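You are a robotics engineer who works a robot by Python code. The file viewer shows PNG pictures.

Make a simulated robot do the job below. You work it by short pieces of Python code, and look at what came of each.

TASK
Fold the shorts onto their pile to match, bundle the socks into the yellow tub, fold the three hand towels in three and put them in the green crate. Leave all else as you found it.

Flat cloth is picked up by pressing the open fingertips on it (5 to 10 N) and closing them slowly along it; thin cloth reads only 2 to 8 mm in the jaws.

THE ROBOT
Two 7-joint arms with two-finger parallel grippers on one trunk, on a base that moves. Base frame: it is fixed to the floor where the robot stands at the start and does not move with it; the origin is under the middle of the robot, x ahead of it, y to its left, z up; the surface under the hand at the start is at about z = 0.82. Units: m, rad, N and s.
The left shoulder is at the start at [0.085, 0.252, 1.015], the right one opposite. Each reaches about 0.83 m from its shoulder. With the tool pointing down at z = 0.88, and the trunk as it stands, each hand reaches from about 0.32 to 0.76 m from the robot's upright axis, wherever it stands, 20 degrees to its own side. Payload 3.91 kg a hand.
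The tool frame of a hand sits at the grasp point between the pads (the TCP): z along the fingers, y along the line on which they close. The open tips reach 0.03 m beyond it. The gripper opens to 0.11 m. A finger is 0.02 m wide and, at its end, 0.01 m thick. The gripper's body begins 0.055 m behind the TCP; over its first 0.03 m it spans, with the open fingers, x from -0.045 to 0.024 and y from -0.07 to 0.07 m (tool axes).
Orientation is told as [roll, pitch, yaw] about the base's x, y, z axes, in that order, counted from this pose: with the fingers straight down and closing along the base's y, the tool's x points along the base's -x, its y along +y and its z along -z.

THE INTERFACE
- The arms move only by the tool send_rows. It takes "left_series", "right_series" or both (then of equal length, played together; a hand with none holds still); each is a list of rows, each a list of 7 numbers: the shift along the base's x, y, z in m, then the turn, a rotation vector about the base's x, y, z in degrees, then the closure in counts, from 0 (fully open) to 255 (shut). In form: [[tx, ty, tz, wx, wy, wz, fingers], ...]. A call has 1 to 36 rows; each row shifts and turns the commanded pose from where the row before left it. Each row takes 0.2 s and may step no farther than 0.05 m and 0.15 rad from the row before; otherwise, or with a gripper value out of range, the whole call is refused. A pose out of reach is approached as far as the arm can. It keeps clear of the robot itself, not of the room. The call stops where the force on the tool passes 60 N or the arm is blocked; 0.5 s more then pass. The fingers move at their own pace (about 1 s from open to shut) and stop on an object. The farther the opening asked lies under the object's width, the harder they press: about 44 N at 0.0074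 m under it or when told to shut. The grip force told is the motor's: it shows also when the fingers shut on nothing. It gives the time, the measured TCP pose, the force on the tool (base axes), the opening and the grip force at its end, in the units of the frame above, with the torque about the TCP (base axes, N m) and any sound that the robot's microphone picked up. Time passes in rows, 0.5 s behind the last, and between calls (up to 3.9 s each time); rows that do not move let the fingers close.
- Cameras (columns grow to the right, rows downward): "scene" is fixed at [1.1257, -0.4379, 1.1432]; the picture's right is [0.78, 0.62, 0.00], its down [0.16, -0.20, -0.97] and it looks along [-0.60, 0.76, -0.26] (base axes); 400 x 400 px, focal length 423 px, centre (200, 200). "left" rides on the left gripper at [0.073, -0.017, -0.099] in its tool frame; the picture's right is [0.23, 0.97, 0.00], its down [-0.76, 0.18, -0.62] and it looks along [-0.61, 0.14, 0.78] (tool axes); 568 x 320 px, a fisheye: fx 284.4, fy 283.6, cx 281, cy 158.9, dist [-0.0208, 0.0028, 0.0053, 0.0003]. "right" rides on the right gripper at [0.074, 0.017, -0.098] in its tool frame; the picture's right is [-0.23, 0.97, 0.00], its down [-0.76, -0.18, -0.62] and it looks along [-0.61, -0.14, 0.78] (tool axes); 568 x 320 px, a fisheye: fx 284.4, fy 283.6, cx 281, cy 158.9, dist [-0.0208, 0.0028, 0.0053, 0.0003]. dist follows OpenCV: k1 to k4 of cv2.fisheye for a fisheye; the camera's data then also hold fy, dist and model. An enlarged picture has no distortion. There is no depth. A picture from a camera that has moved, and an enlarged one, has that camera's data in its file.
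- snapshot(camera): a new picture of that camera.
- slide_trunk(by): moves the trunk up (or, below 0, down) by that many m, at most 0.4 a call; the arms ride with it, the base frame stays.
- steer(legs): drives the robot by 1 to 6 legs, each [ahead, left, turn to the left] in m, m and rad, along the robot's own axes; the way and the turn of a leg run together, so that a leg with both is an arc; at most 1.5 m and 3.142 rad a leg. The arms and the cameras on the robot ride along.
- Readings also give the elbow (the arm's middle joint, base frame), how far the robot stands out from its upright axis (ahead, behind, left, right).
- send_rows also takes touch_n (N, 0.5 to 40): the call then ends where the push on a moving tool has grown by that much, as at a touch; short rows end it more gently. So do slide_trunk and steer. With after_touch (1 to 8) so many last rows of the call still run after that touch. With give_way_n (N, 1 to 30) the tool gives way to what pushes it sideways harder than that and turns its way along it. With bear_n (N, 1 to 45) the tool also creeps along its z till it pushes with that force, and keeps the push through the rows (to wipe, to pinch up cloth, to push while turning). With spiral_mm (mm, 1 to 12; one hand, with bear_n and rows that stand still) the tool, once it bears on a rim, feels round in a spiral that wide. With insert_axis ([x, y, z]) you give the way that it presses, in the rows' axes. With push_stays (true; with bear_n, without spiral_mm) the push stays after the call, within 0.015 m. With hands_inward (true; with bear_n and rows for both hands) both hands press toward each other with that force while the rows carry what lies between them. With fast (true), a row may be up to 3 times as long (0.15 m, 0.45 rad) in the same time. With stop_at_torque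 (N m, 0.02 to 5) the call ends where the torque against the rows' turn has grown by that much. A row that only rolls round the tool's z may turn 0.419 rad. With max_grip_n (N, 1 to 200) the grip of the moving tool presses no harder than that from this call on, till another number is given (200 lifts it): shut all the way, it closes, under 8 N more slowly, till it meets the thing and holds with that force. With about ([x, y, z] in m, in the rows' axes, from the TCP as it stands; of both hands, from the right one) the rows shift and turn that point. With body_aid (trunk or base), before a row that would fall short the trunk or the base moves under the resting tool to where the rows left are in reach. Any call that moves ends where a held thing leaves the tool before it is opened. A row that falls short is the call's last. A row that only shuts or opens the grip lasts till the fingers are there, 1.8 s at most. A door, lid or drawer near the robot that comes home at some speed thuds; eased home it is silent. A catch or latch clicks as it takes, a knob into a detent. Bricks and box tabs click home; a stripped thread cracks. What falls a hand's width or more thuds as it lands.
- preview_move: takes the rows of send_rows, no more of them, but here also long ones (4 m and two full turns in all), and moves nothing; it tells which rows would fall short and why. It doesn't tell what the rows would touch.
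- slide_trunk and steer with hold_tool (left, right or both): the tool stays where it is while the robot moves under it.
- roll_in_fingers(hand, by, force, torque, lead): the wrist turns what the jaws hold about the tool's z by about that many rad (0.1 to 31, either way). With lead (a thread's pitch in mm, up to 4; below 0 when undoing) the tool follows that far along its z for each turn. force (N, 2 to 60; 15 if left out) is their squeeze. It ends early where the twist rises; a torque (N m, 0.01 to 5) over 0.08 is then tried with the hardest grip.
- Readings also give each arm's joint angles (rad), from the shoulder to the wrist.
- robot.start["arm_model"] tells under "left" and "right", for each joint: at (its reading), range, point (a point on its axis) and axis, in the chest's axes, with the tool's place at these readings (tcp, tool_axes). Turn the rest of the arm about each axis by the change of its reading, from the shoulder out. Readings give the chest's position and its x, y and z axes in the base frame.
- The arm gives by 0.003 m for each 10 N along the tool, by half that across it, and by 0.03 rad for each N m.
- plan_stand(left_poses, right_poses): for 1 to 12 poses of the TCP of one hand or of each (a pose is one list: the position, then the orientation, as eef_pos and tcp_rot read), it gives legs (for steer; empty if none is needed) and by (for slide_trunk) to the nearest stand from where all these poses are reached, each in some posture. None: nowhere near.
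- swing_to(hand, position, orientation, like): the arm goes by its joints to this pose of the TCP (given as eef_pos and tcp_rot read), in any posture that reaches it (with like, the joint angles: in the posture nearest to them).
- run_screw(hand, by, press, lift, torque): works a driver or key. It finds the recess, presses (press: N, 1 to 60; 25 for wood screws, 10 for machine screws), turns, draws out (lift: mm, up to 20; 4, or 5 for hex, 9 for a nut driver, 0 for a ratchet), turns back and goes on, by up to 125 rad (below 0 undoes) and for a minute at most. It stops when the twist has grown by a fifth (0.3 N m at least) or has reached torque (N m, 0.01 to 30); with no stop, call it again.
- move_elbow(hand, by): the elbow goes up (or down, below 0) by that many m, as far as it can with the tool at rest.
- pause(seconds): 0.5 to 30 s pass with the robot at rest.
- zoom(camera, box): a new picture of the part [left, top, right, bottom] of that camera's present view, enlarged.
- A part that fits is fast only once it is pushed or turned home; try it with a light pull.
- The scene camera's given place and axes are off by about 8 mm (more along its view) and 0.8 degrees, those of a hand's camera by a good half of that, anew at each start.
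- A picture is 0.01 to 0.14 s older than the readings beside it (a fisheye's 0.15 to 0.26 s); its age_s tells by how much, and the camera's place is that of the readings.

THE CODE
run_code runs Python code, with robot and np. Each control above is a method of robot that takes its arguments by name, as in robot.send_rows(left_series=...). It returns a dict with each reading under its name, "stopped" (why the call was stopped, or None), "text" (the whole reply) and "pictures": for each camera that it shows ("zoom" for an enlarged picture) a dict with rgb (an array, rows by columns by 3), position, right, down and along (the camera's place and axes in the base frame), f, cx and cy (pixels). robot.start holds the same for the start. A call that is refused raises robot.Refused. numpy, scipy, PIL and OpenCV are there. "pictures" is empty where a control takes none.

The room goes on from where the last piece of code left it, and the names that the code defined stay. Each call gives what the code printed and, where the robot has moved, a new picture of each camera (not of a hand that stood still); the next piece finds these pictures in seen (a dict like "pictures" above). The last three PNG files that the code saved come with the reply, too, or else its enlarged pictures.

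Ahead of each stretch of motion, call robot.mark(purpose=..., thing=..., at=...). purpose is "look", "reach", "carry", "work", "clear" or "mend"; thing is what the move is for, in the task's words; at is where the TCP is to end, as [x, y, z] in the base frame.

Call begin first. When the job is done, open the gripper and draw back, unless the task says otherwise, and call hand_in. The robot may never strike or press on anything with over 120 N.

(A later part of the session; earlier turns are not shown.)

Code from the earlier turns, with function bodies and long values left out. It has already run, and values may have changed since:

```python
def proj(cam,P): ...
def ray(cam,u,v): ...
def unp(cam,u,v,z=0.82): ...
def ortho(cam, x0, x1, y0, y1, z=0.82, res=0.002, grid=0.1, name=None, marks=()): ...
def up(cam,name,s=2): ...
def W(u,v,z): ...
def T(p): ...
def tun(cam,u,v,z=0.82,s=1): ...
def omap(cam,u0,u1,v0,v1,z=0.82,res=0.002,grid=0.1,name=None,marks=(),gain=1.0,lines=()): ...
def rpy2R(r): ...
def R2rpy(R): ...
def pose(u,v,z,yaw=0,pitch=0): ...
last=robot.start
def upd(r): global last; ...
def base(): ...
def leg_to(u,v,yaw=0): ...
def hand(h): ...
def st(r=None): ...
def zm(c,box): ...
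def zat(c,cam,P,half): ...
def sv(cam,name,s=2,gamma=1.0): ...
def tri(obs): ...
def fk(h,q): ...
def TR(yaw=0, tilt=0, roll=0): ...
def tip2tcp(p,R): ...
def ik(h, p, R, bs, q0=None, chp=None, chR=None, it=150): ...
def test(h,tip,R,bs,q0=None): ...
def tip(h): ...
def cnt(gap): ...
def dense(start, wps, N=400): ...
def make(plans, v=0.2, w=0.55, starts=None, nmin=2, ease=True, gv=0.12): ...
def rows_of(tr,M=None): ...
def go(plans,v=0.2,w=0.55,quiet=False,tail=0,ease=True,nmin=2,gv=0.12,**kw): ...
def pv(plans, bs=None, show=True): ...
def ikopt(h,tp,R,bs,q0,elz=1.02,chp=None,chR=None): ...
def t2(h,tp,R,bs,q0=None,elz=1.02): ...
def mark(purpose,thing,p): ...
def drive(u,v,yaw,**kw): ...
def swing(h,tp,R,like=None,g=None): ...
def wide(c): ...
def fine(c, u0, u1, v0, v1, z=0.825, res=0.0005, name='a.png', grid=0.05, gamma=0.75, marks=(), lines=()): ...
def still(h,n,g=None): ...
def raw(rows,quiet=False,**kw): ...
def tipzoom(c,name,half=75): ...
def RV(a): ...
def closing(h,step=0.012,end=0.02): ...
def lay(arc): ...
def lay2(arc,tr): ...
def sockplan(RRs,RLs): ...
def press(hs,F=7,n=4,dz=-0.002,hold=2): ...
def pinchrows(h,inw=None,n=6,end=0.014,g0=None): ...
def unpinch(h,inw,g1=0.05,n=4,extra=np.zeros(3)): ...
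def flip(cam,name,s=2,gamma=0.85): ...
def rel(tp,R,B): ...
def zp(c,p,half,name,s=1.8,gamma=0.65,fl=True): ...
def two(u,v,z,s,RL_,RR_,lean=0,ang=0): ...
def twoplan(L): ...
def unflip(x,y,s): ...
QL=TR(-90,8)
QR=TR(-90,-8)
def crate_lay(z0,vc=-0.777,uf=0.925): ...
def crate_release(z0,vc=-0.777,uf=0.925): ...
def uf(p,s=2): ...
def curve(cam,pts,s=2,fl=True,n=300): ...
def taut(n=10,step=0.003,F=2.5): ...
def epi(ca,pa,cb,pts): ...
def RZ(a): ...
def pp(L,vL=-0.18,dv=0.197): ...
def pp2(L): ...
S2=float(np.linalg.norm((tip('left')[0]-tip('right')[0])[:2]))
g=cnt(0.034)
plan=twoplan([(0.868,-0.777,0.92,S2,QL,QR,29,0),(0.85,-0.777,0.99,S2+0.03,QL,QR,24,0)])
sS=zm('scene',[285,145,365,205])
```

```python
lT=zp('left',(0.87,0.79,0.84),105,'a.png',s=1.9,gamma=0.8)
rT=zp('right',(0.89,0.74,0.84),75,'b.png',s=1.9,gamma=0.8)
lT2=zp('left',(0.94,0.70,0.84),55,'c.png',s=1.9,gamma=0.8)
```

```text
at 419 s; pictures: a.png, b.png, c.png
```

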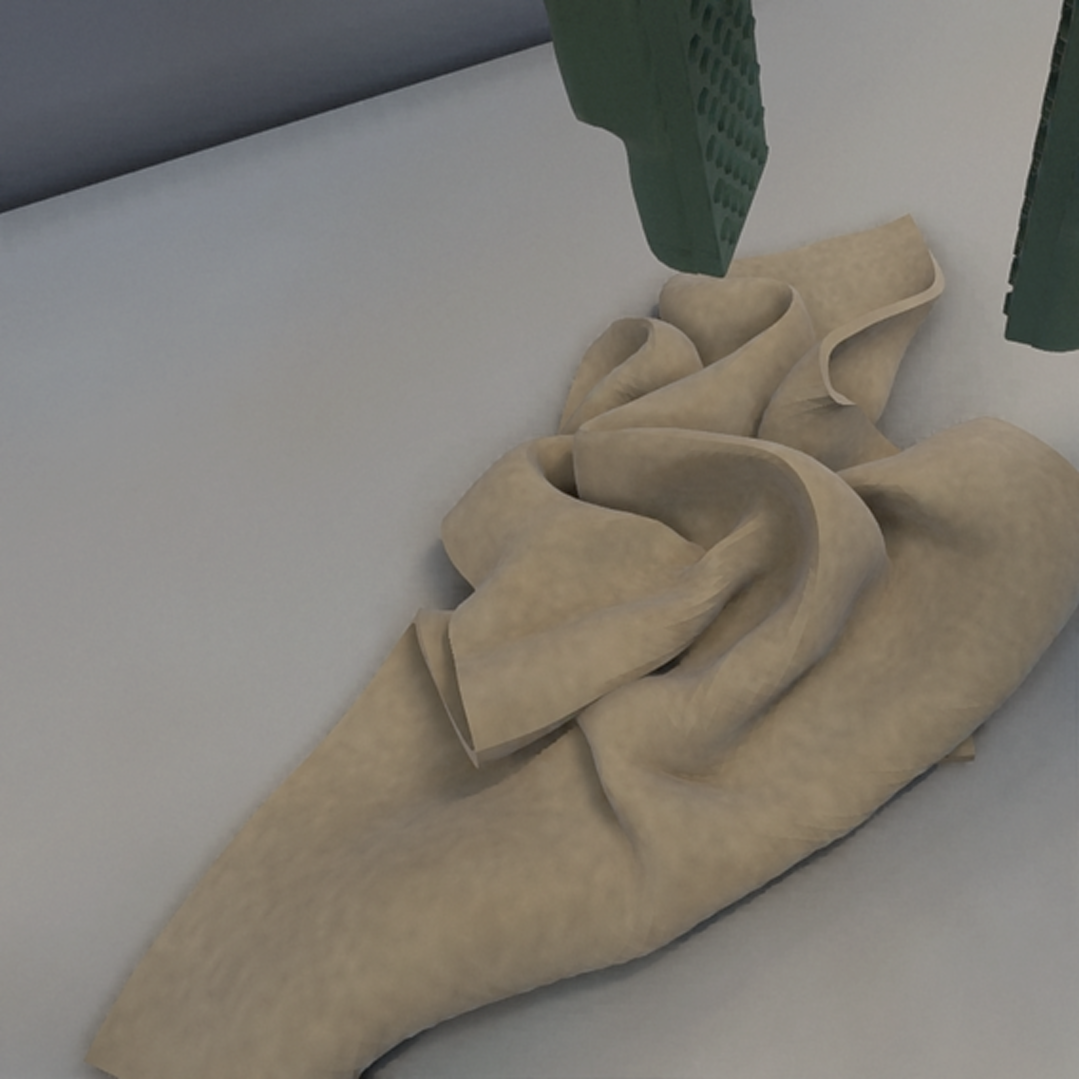

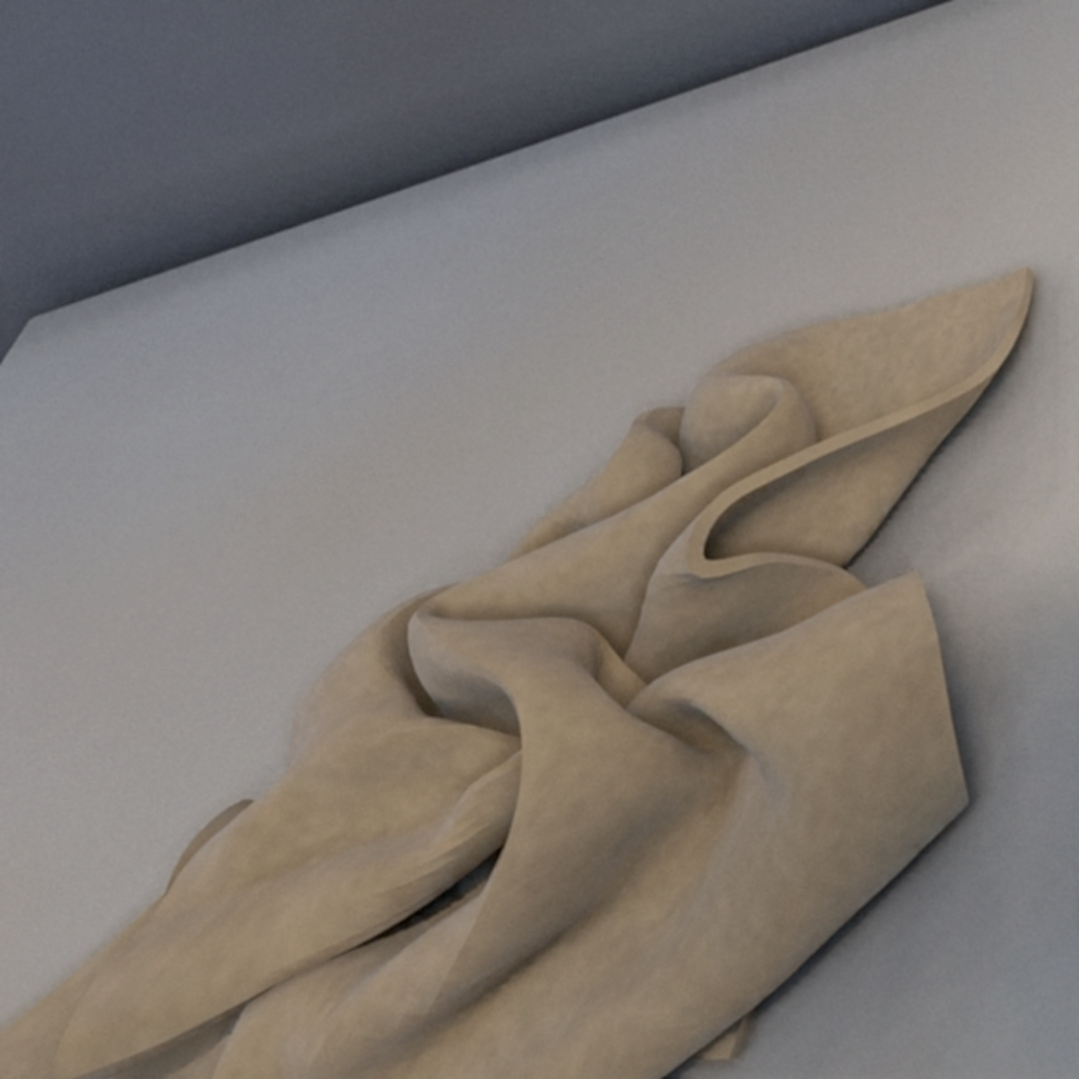

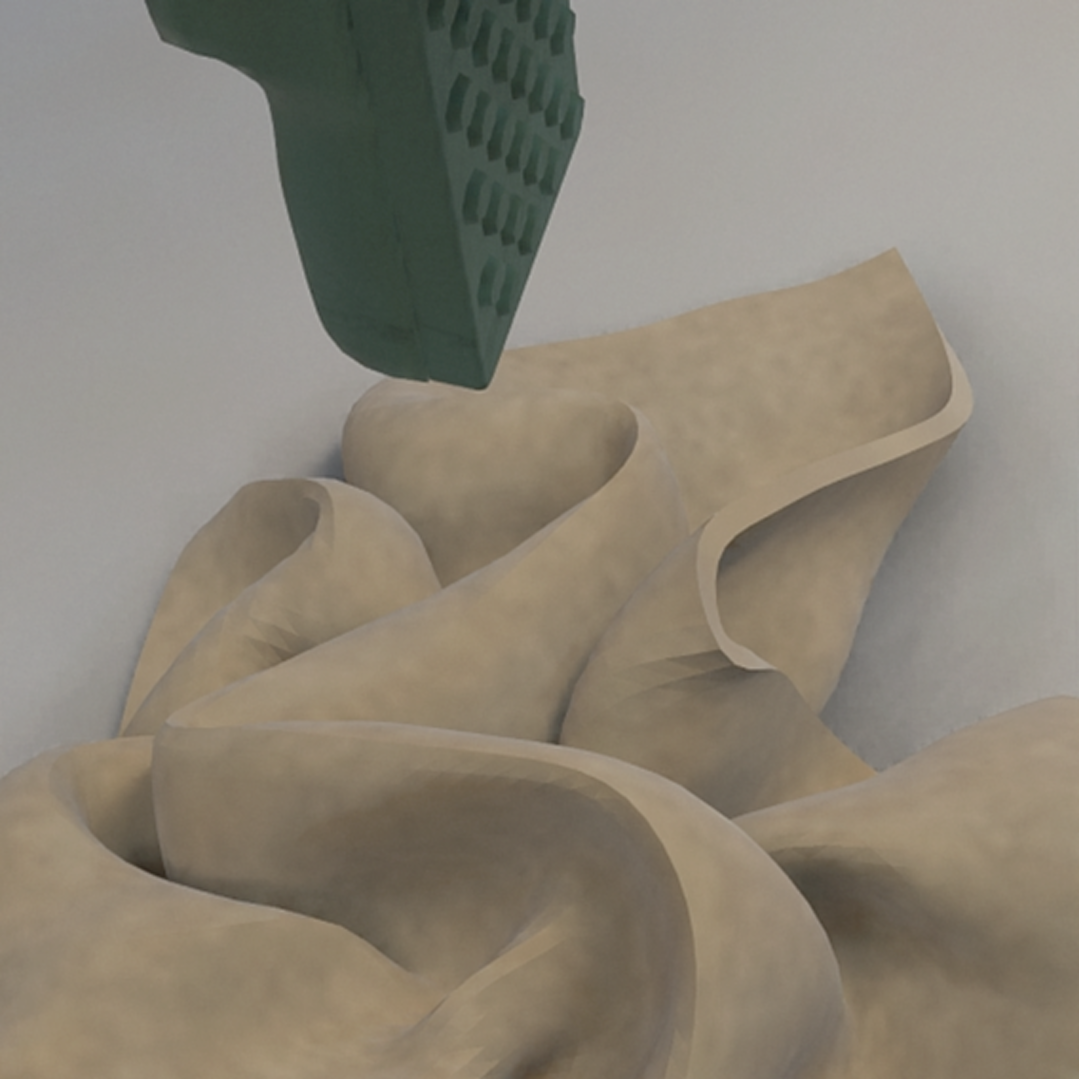

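```python
print('A',tri([(lT2,*uf((895,248),1.9)),(rT,*uf((1028,268),1.9))]))
Le=[uf(p,1.9) for p in [(895,248),(925,300),(950,345),(963,395),(945,425),(880,450),(800,485),(730,520),(706,560),(712,620),(740,660)]]
for p in [(1026,300),(1010,340),(985,378),(940,400),(880,425),(820,450),(760,478),(715,510),(697,550)]:
    X,e,q=epi(rT,uf(p,1.9),lT2,Le); print('near edge',p,X,e)
Lf=[uf(p,1.9) for p in [(895,248),(850,270),(780,290),(700,310),(620,335),(510,348)]]
for p in [(980,281),(920,300),(860,316),(800,328),(750,348)]:
    X,e,q=epi(rT,uf(p,1.9),lT2,Lf); print('far edge',p,X,e)
print('Sfold',tri([(lT2,*uf((640,415),1.9)),(rT,*uf((782,388),1.9))]))
for lean in (0,6,12):
    for yw in (-60,0):
        print(lean,yw,pv({'right':[((0.945,0.65,0.825),RV(lean)@TR(yw,0))]},show=False)[:330])
```

```text
A (array([0.9627, 0.6159, 0.8365]), array([0.0008, 0.0008]))
near edge (1026, 300) [0.9491 0.6191 0.837 ] [0. 0.]
near edge (1010, 340) [0.9309 0.6262 0.8431] [0.0001 0.0001]
near edge (985, 378) [0.9174 0.6355 0.8475] [0. 0.]
near edge (940, 400) [0.9065 0.6461 0.8632] [0. 0.]
near edge (880, 425) [0.8936 0.6574 0.8837] [0. 0.]
near edge (820, 450) [0.8827 0.6669 0.9012] [0. 0.]
near edge (760, 478) [0.8734 0.6758 0.9149] [0. 0.]
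near edge (715, 510) [0.8911 0.7012 0.885 ] [0. 0.]
near edge (697, 550) [0.8837 0.7069 0.8819] [0. 0.]
far edge (980, 281) [1.015  0.6476 0.7787] [0. 0.]
far edge (920, 300) [0.9986 0.6661 0.8037] [0. 0.]
far edge (860, 316) [0.9898 0.6836 0.8206] [0.0001 0.0001]
far edge (800, 328) [0.9709 0.6937 0.8476] [0.0021 0.0021]
far edge (750, 348) [0.9556 0.7013 0.8666] [0.0019 0.0019]
Sfold (array([0.932 , 0.6908, 0.868 ]), array([0.0024, 0.0024]))
0 -60 right hand would fall short: row 1 (row 1: the arm is stretched; short by 0.114 m and 0.279 rad; no clear posture reaches the last pose from here; it does with the base 0.1 m ahead and 0.0 to the left and the trunk moved by -0.15; with body_aid the robot looks for a place from which the rows are in reach)
0 0 right hand would fall short: row 1 (row 1: the arm is stretched; short by 0.111 m and 0.122 rad; no clear posture reaches the last pose from here; it does with the base 0.1 m ahead and 0.0 to the left and the trunk moved by -0.15; with body_aid the robot looks for a place from which the rows are in reach)
6 -60 right hand would fall short: row 1 (row 1: the arm is stretched; short by 0.094 m and 0.209 rad; no clear posture reaches the last pose from here; it does with the base 0.1 m ahead and 0.0 to the left and the trunk moved by -0.15; with body_aid the robot looks for a place from which the rows are in reach)
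6 0 right hand would fall short: row 1 (row 1: the arm is stretched; short by 0.092 m and 0.07 rad; no clear posture reaches the last pose from here; it does with the base 0.1 m ahead and 0.0 to the left and the trunk moved by -0.15; with body_aid the robot looks for a place from which the rows are in reach)
12 -60 right hand would fall short: row 1 (row 1: the arm is stretched; short by 0.073 m and 0.175 rad; the last pose is in reach with the trunk moved by -0.15 m; with body_aid the robot looks for a place from which the rows are in reach)
12 0 right hand would fall short: row 1 (row 1: the arm is stretched; short by 0.071 m and 0.052 rad; the last pose is in reach with the trunk moved by -0.15 m; with body_aid the robot looks for a place from which the rows are in reach)
at 419 s; pictures: scene
```

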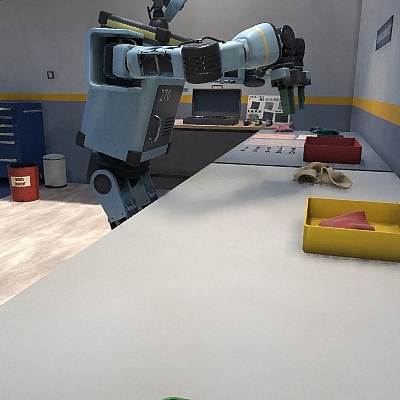

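```python
RB=RV(3)@TR(-94,0)
print(pv({'left':[((0.84,0.885,0.93),RB),((0.84,0.885,0.822),RB)]}))
print(pv({'left':[((0.84,0.885,0.93),RV(7)@TR(-94,0)),((0.84,0.885,0.822),RV(7)@TR(-94,0))]}))
```

```text
every row is in reach
every row is in reach
every row is in reach
every row is in reach
at 419 s; pictures: scene
```

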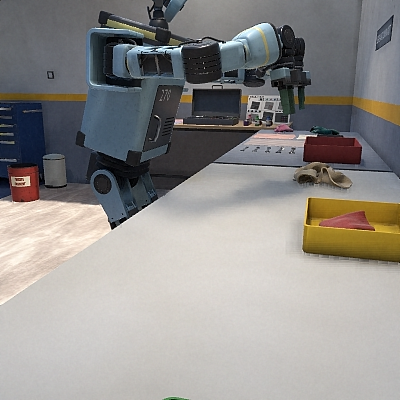

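```python
RB=RV(1)@TR(-94,0)
mark('reach','hand towels',(0.84,0.885,0.93))
go({'left':[((0.835,0.875,0.96),RB,cnt(0.058)),((0.84,0.885,0.90),RB,cnt(0.058))]},v=0.16,w=0.65)
fine('left',0.75,0.95,0.78,0.98,z=0.826,name='a.png',res=0.00022,grid=0.02,marks=[(0.84+s*0.034,0.885-s*0.002) for s in (1,-1)])
lB=zp('left',(0.84,0.89,0.826),110,'b.png',s=1.9,gamma=0.8)
```

```text
NOTE ["left joints allow a turn about the tool's z of: [1.92, -4.014]"]
rows 10
t 421.5 stopped None base [ 0.234  0.67  -0.01 ] trunk [-0.475, 0.039]
left [0.8393 0.8859 0.9298] rpy [  1.1   0.3 -93.9] F [-0.3  0.2  0.4] gap 0.0573 gf 0.1 elbow [0.57 1.05 1.15] q [ 1.6   0.48 -1.42  1.12  1.34 -1.49 -0.99]
right [0.7716 0.5099 1.0995] rpy [  0.2 -11.9 -16.3] F [ 1.1 -0.4 -0.2] gap 0.0339 gf 0.0 elbow [0.57 0.27 1.21] q [ 1.78  0.53 -1.28  1.63 -1.82  1.78 -1.83]
at 422 s; pictures: scene, left, a.png, b.png
```

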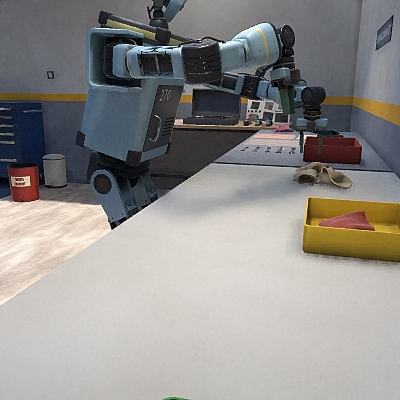

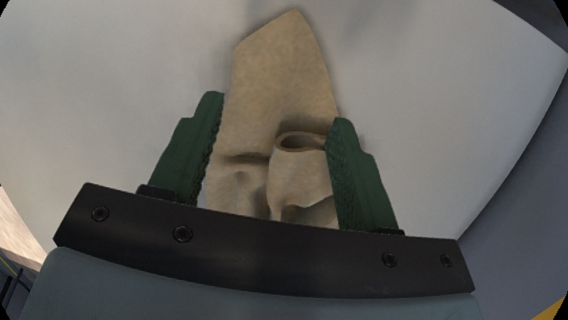

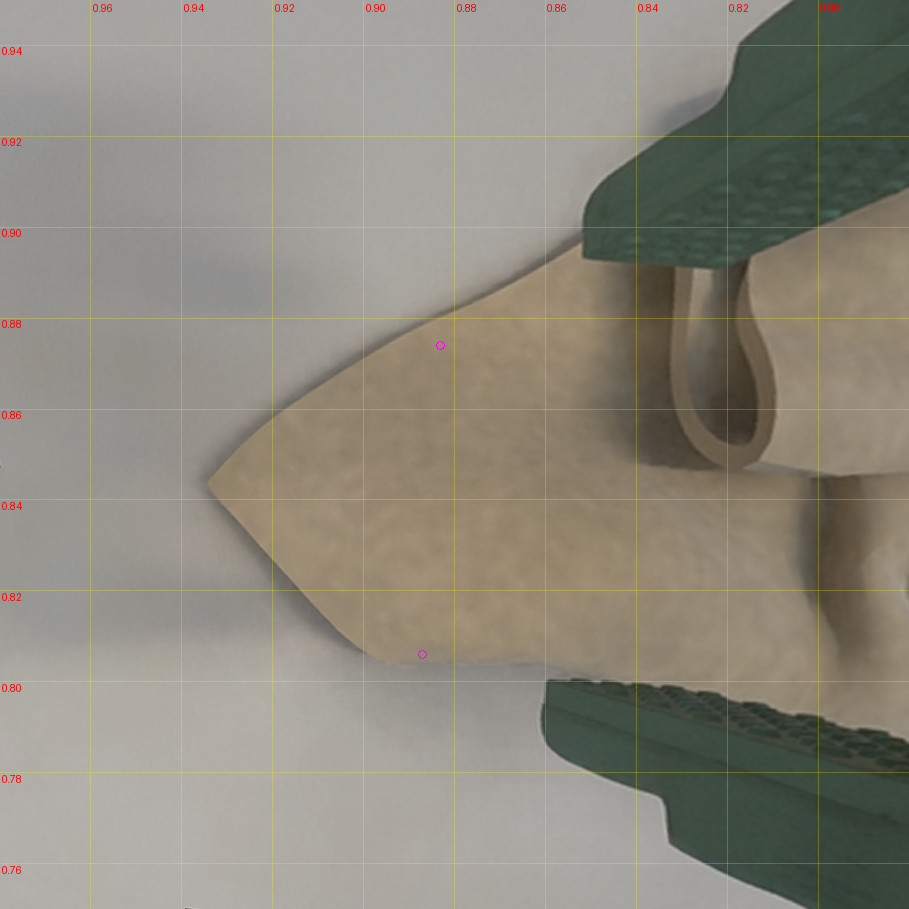

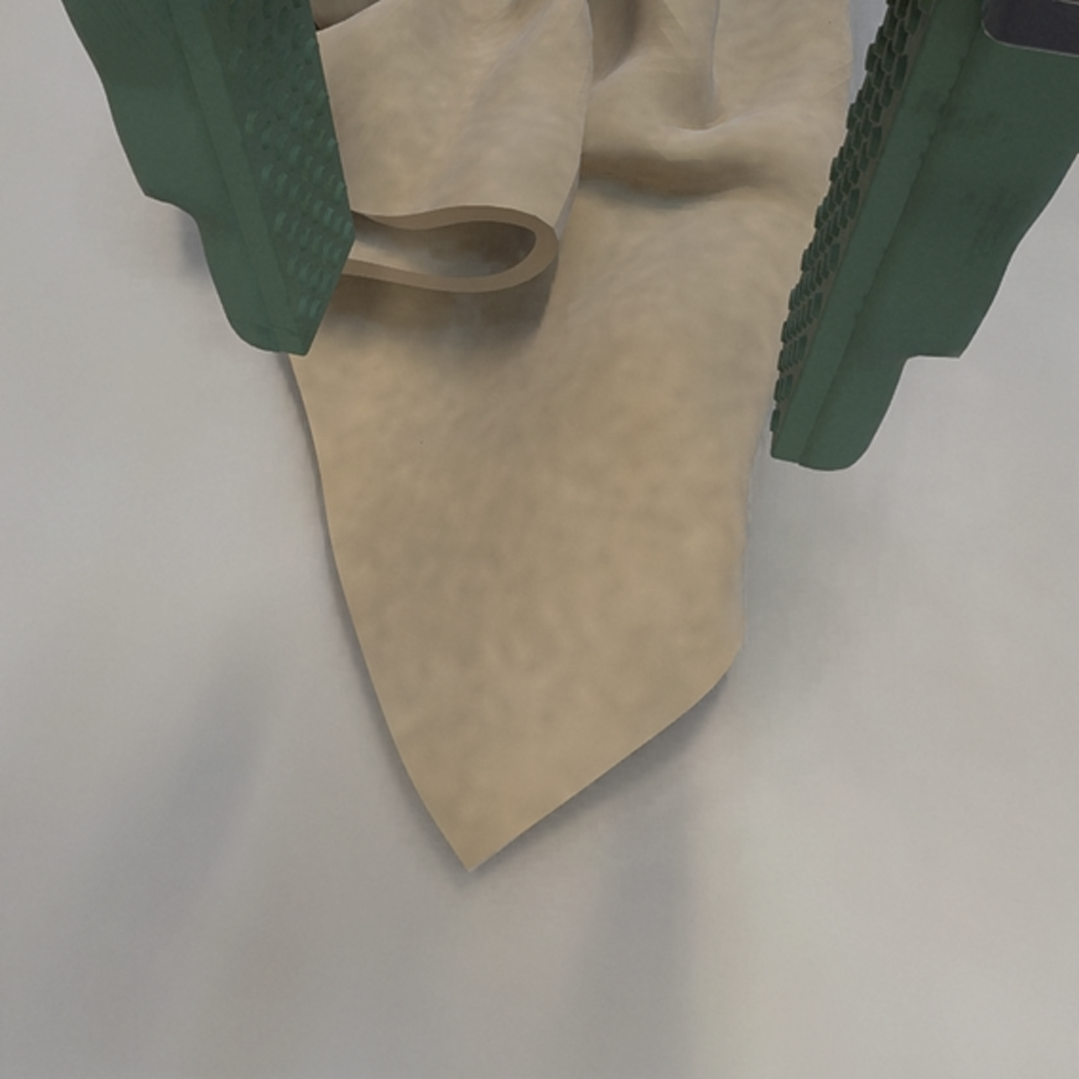

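```python
mark('reach','hand towels',(0.844,0.888,0.855))
go({'left':[((0.844,0.888,0.86),RB,cnt(0.058)),((0.844,0.888,0.831),RB,cnt(0.058))]},v=0.1,quiet=True)
press(['left'],F=9,n=2,hold=3); print(tip('left')[0])
raw({'left':pinchrows('left',n=7,end=0.014)+[[0,0,0,0,0,0,255]]},bear_n=9,insert_axis=[0,0,-1])
lB=zp('left',tuple(tip('left')[0]),110,'b.png',s=1.9,gamma=0.8)
```

```text
NOTE ["left joints allow a turn about the tool's z of: [1.92, -4.189]"]
NOTE ['left_mean force: [-1.43, 1.12, 10.32]', 'right_mean force: [1.14, 0.18, -0.34]', "left joints allow a turn about the tool's z of: [1.92, -4.189]"]
[0.84417013 0.88702839 0.82530222]
NOTE ['left_mean force: [-1.66, -0.32, 8.82]', 'right_mean force: [1.21, 0.17, -0.27]', "left joints allow a turn about the tool's z of: [1.92, -4.189]"]
t 428.5 stopped None base [ 0.234  0.67  -0.01 ] trunk [-0.475, 0.039]
left [0.8441 0.8866 0.8549] rpy [  0.9  -0.2 -94.2] F [-2.2  0.5  9.6] gap 0.0045 gf 44.0 elbow [0.57 1.02 1.11] q [ 1.48  0.4  -1.42  0.95  1.29 -1.36 -1.09]
right [0.7711 0.5098 1.0997] rpy [  0.2 -11.9 -16.3] F [ 1.1 -0.3 -0.5] gap 0.0339 gf 0.0 elbow [0.57 0.27 1.21] q [ 1.78  0.53 -1.28  1.63 -1.82  1.78 -1.83]
tips {'left': array([0.8446, 0.8864, 0.8249])}
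at 429 s; pictures: scene, left, b.png
```

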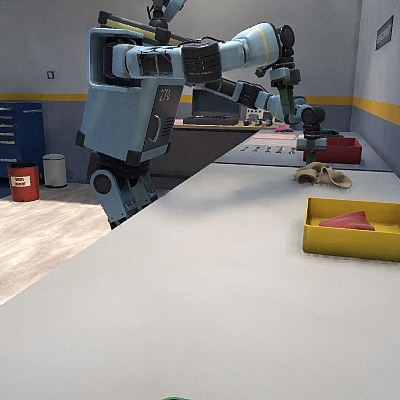

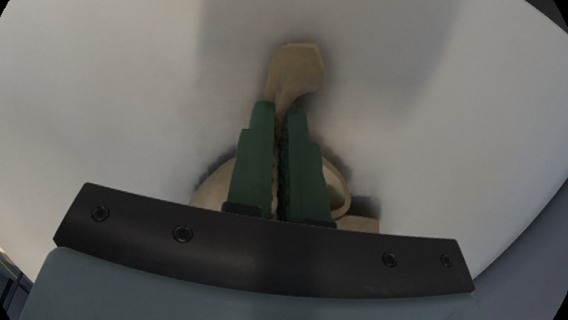

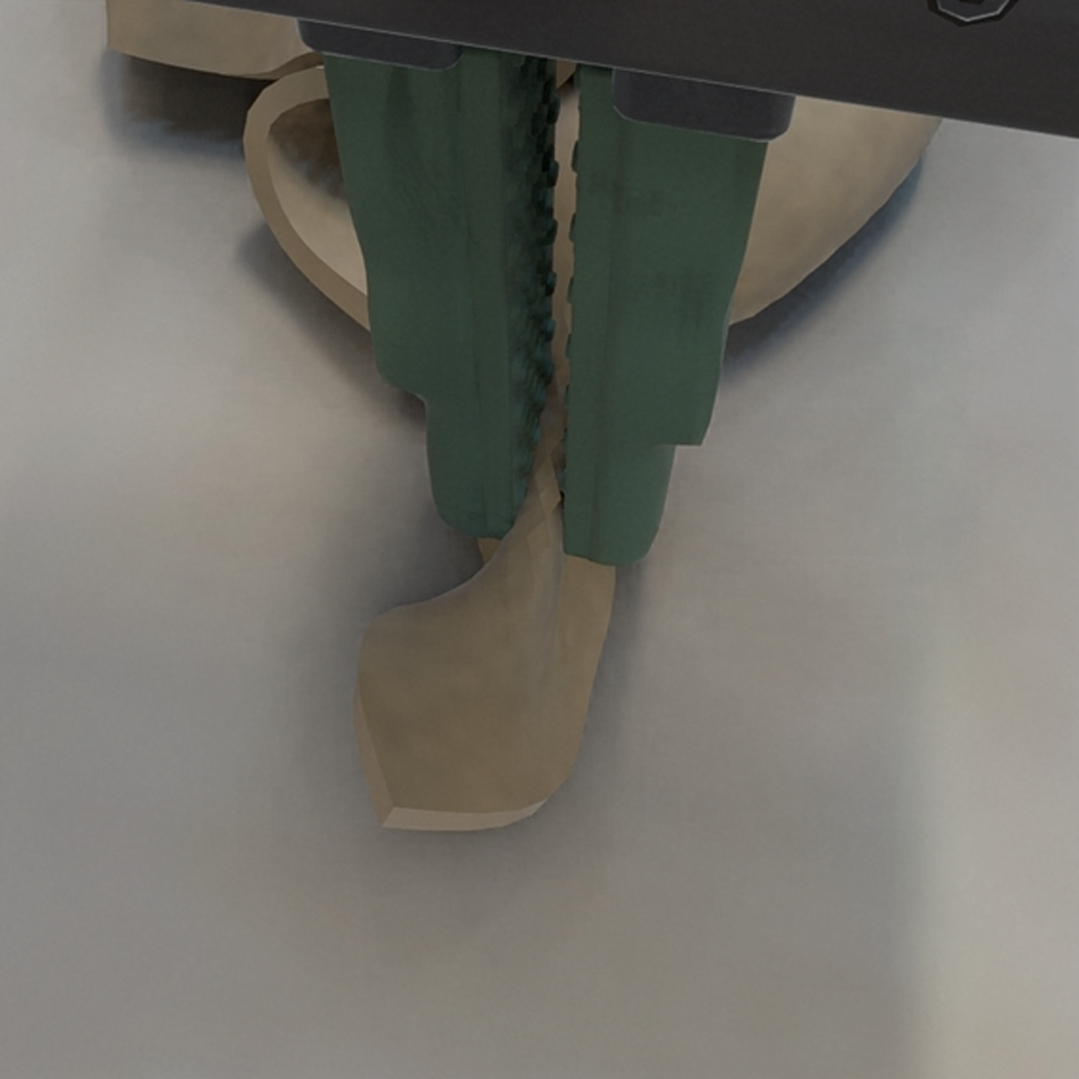

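```python
plan={'left':[((0.84,0.87,0.92),RV(3)@TR(-94,2)),((0.80,0.81,1.14),RV(12)@TR(-94,10)),((0.69,0.73,1.39),RV(22)@TR(-94,22))],
      'right':[((0.755,0.49,1.085),TR(-35,0)),((0.72,0.47,1.13),TR(-65,-35)),((0.68,0.50,1.18),TR(-90,-80))]}
if 'every row' in pv(plan):
    mark('carry','hand towels',(0.68,0.74,1.415))
    go(plan,v=0.16,w=0.55,tail=2)
    sS=zm('scene',[210,10,400,200]); sv(sS,'a.png',2.5,0.8)
    lW=wide('left'); flip(lW,'b.png',1.9,0.8); rW=wide('right'); sv(rW,'c.png',1.9,0.7)
```

```text
every row is in reach
NOTE ['left_mean force: [1.05, 0.28, 0.11]', 'right_mean force: [1.1, 0.28, 0.3]', "left joints allow a turn about the tool's z of: [2.443, -3.491]", "right joints allow a turn about the tool's z of: [4.887, -2.269]"]
rows 23
t 433.2 stopped None base [ 0.234  0.67  -0.01 ] trunk [-0.475, 0.039]
left [0.679  0.7415 1.4118] rpy [  23.1  -18.9 -102.2] F [ 1.1 -0.2 -0.1] gap 0.0042 gf 44.1 elbow [0.55 1.04 1.38] q [ 2.32  0.43 -1.07  1.5   1.81 -1.78 -0.45]
right [0.6805 0.4706 1.185 ] rpy [  0.6  80.1 -89.2] F [ 1.1 -0.5  0.2] gap 0.0339 gf 0.0 elbow [0.42 0.13 1.16] q [ 1.36  1.11 -0.95  1.83 -0.52  1.02 -1.2 ]
at 435 s; pictures: scene, right, left, a.png, b.png, c.png
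```

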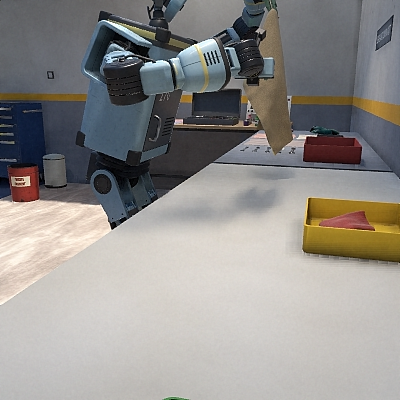

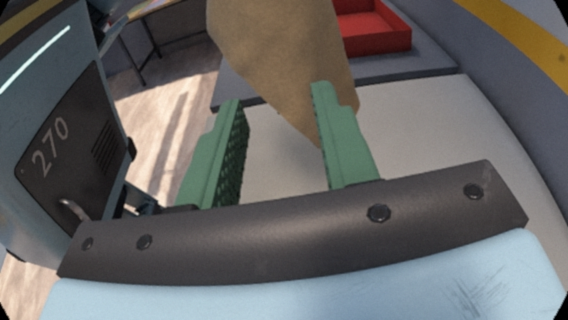

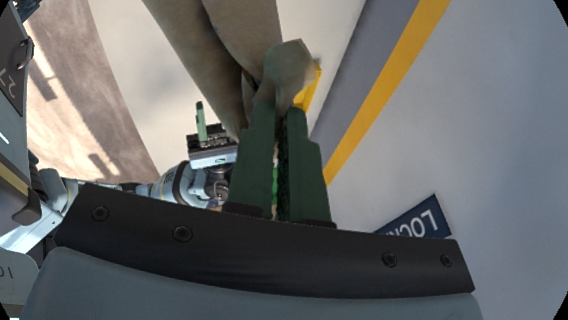

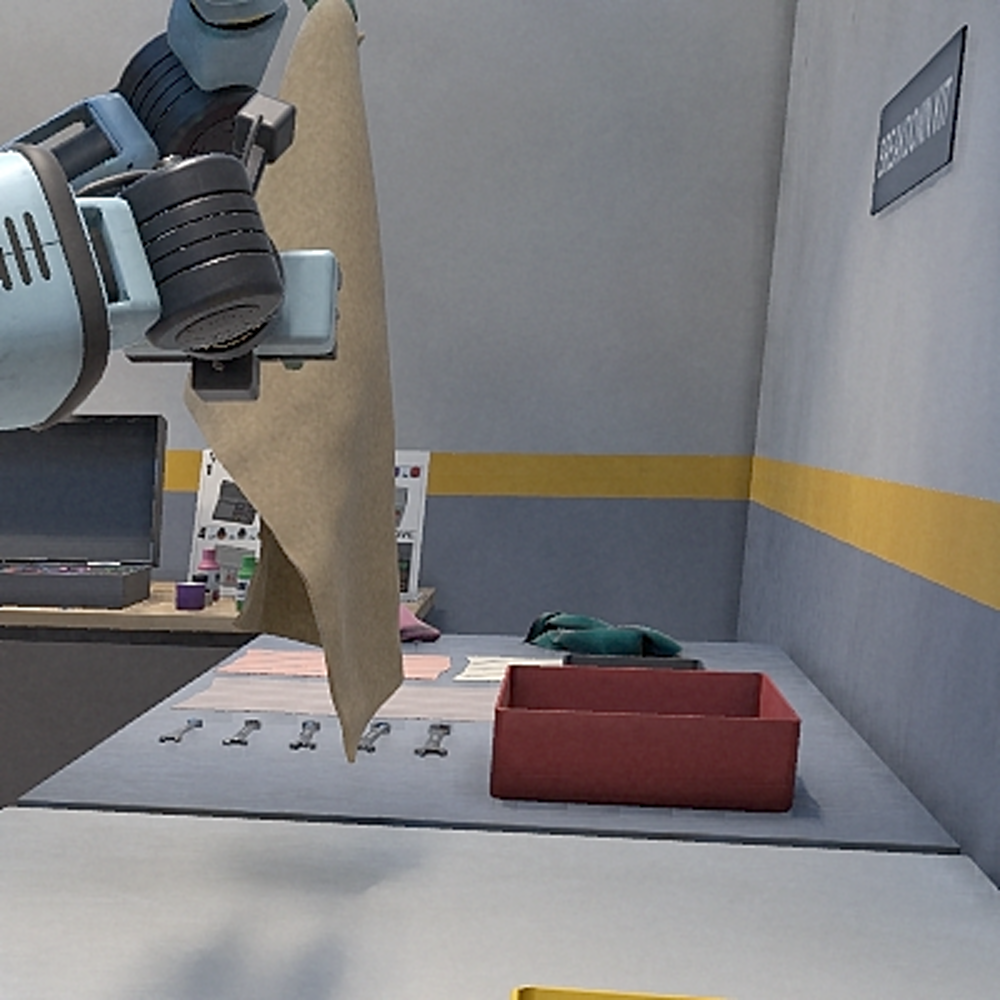

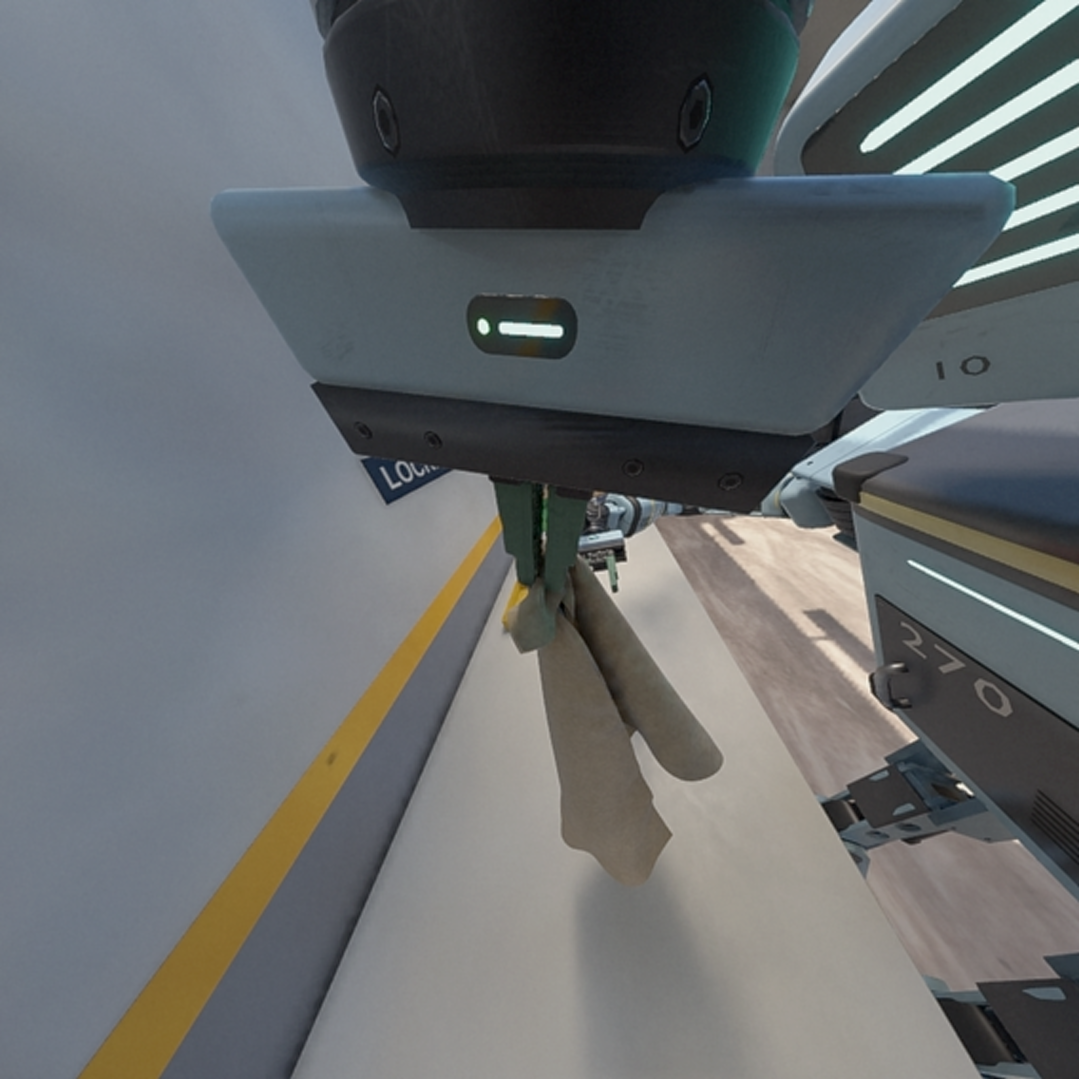

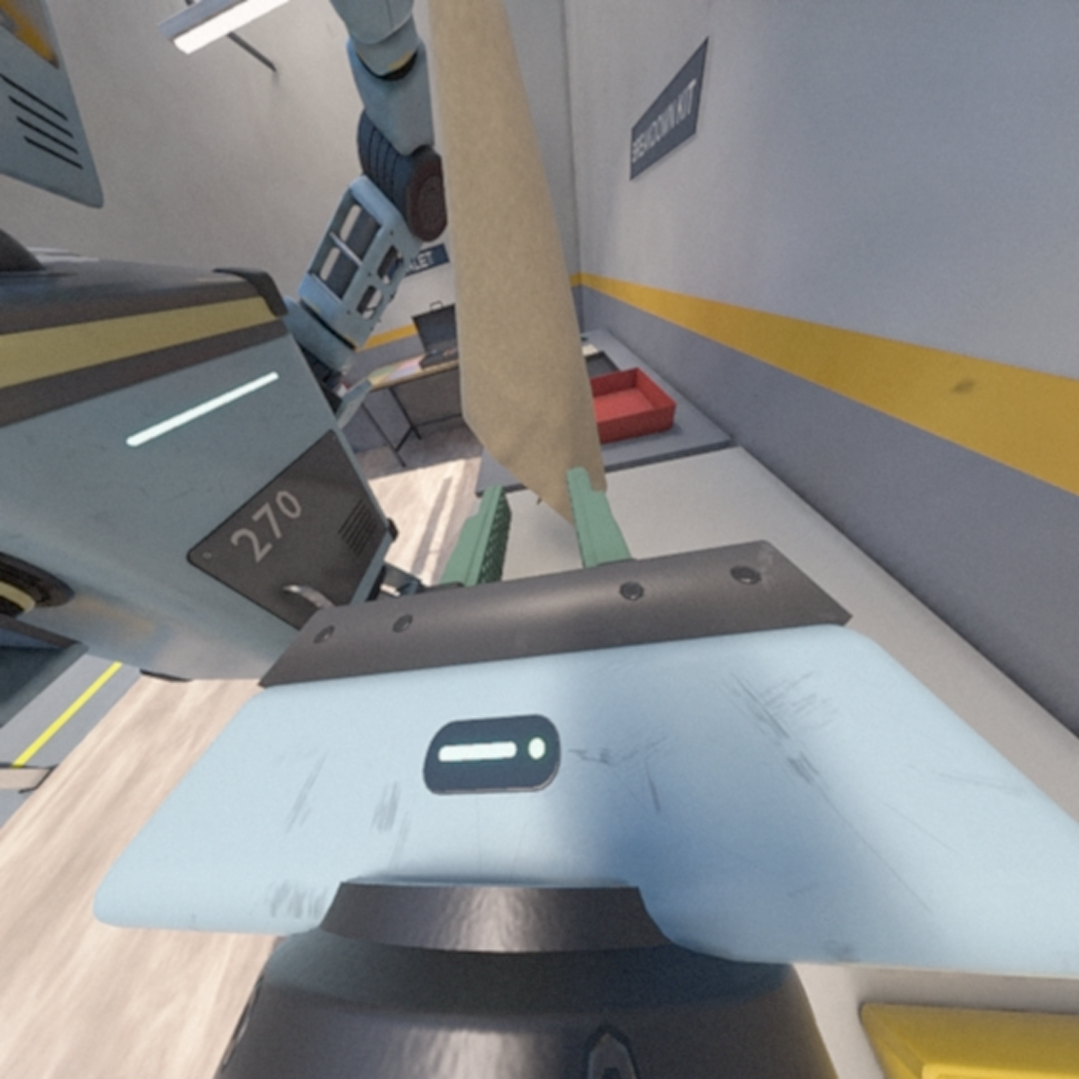

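```python
lW=zp('left',(0.67,0.74,1.17),65,'b.png',s=1.9,gamma=0.7)
l2=zp('left',tuple(tip('left')[0]),90,'a.png',s=1.9,gamma=0.7)
```

```text
at 440 s; pictures: b.png, a.png
```

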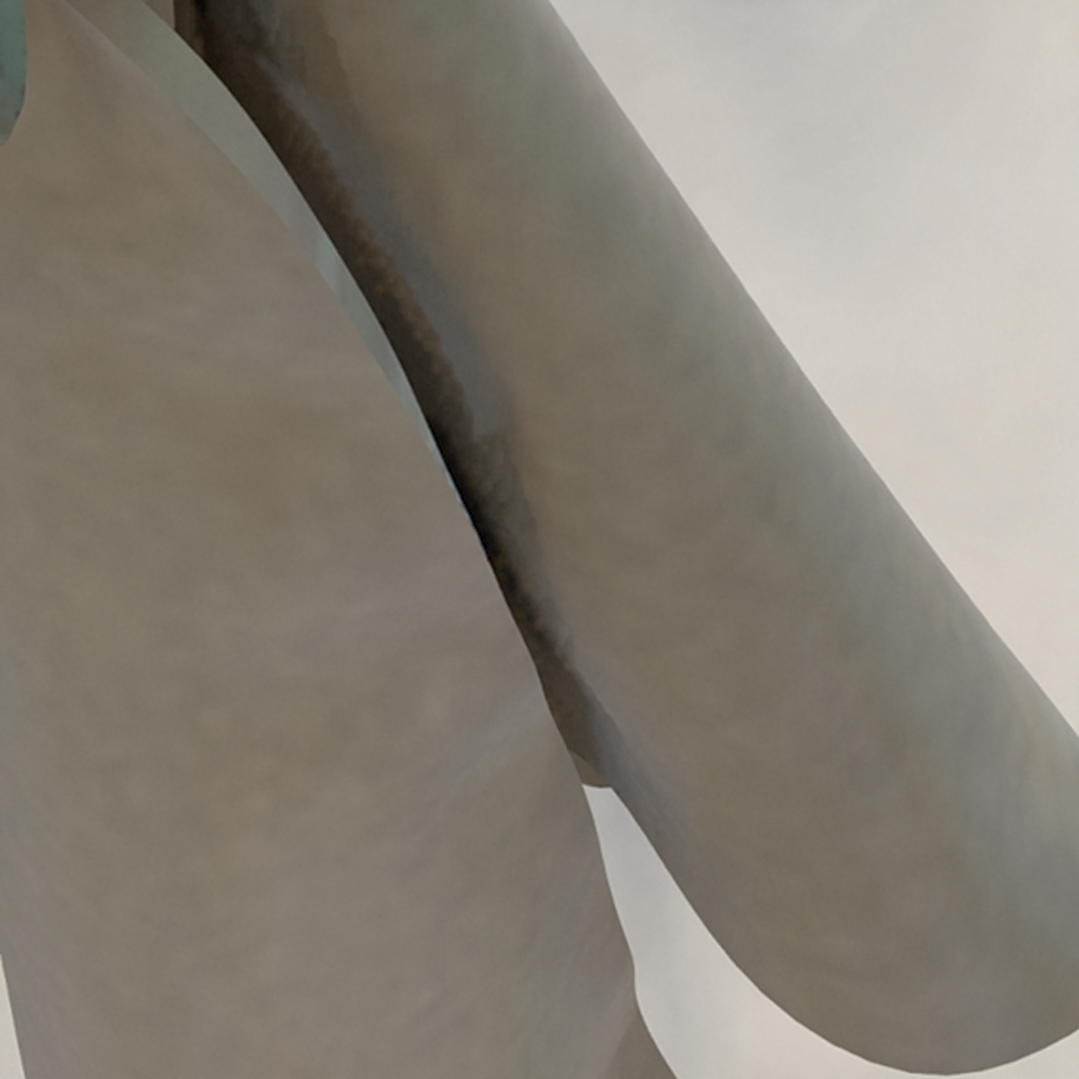

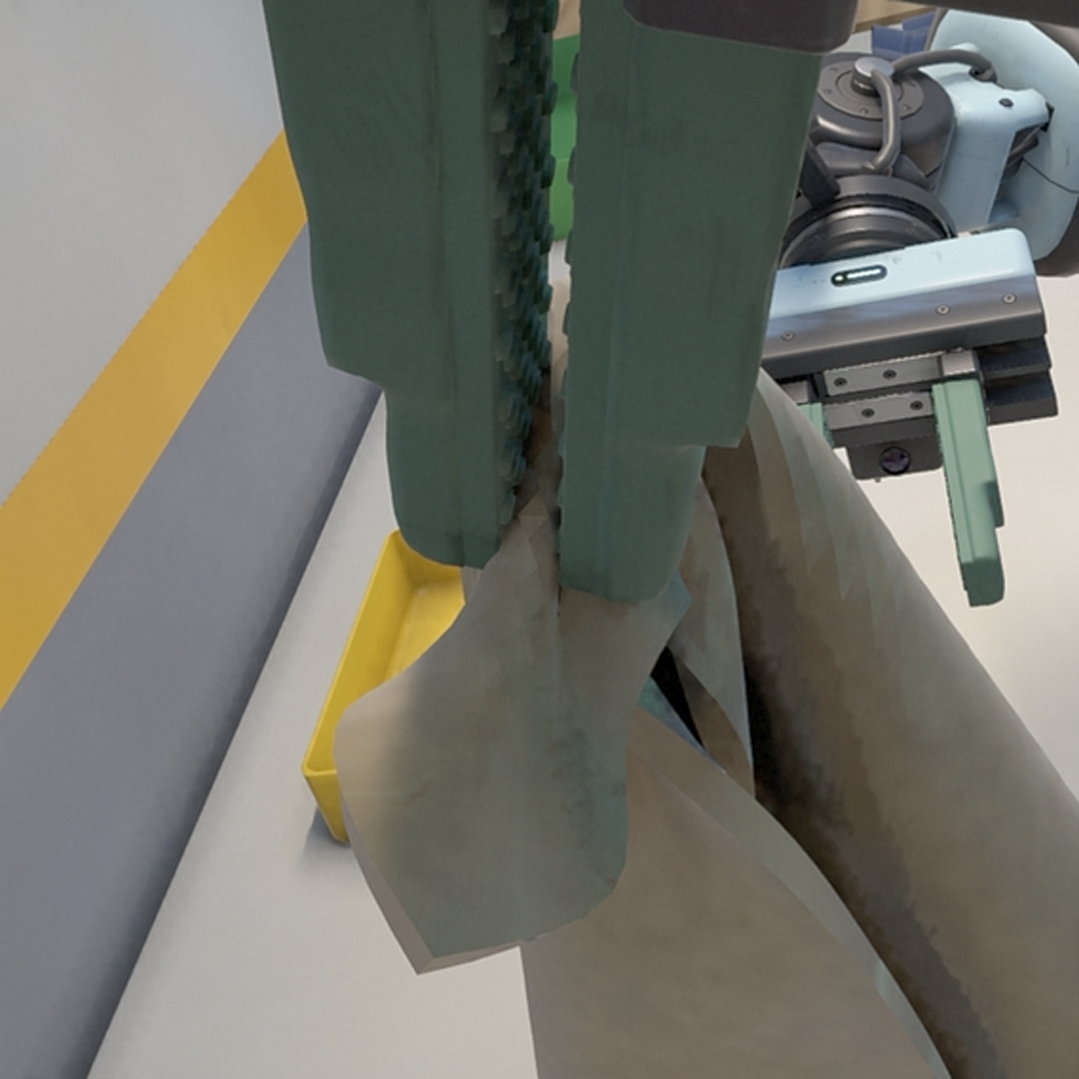

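```python
mark('carry','hand towels',(0.595,-0.21,1.412))
drive(0.15,-0.28,0); st()
r=upd(robot.pause(seconds=1.0))
sS=zm('scene',[0,0,320,320]); sv(sS,'a.png',2.5,0.8)
lW=wide('left'); flip(lW,'b.png',1.9,0.8); rW=wide('right'); sv(rW,'c.png',1.9,0.7)
```

```text
t 449.0 stopped None base [ 0.155 -0.277  0.015] trunk [-0.475, 0.039]
left [ 0.597  -0.1982  1.4112] rpy [  23.1  -18.8 -100.7] F [ 1.3 -0.3 -0.1] gap 0.0042 gf 44.0 elbow [0.46 0.09 1.37] q [ 2.32  0.43 -1.07  1.5   1.81 -1.78 -0.45]
right [ 0.6049 -0.4693  1.1845] rpy [  0.4  80.1 -88. ] F [ 1.2  0.  -0.1] gap 0.0339 gf 0.0 elbow [ 0.35 -0.82  1.16] q [ 1.36  1.11 -0.95  1.83 -0.52  1.02 -1.2 ]
at 452 s; pictures: scene, right, left, a.png, b.png, c.png
```

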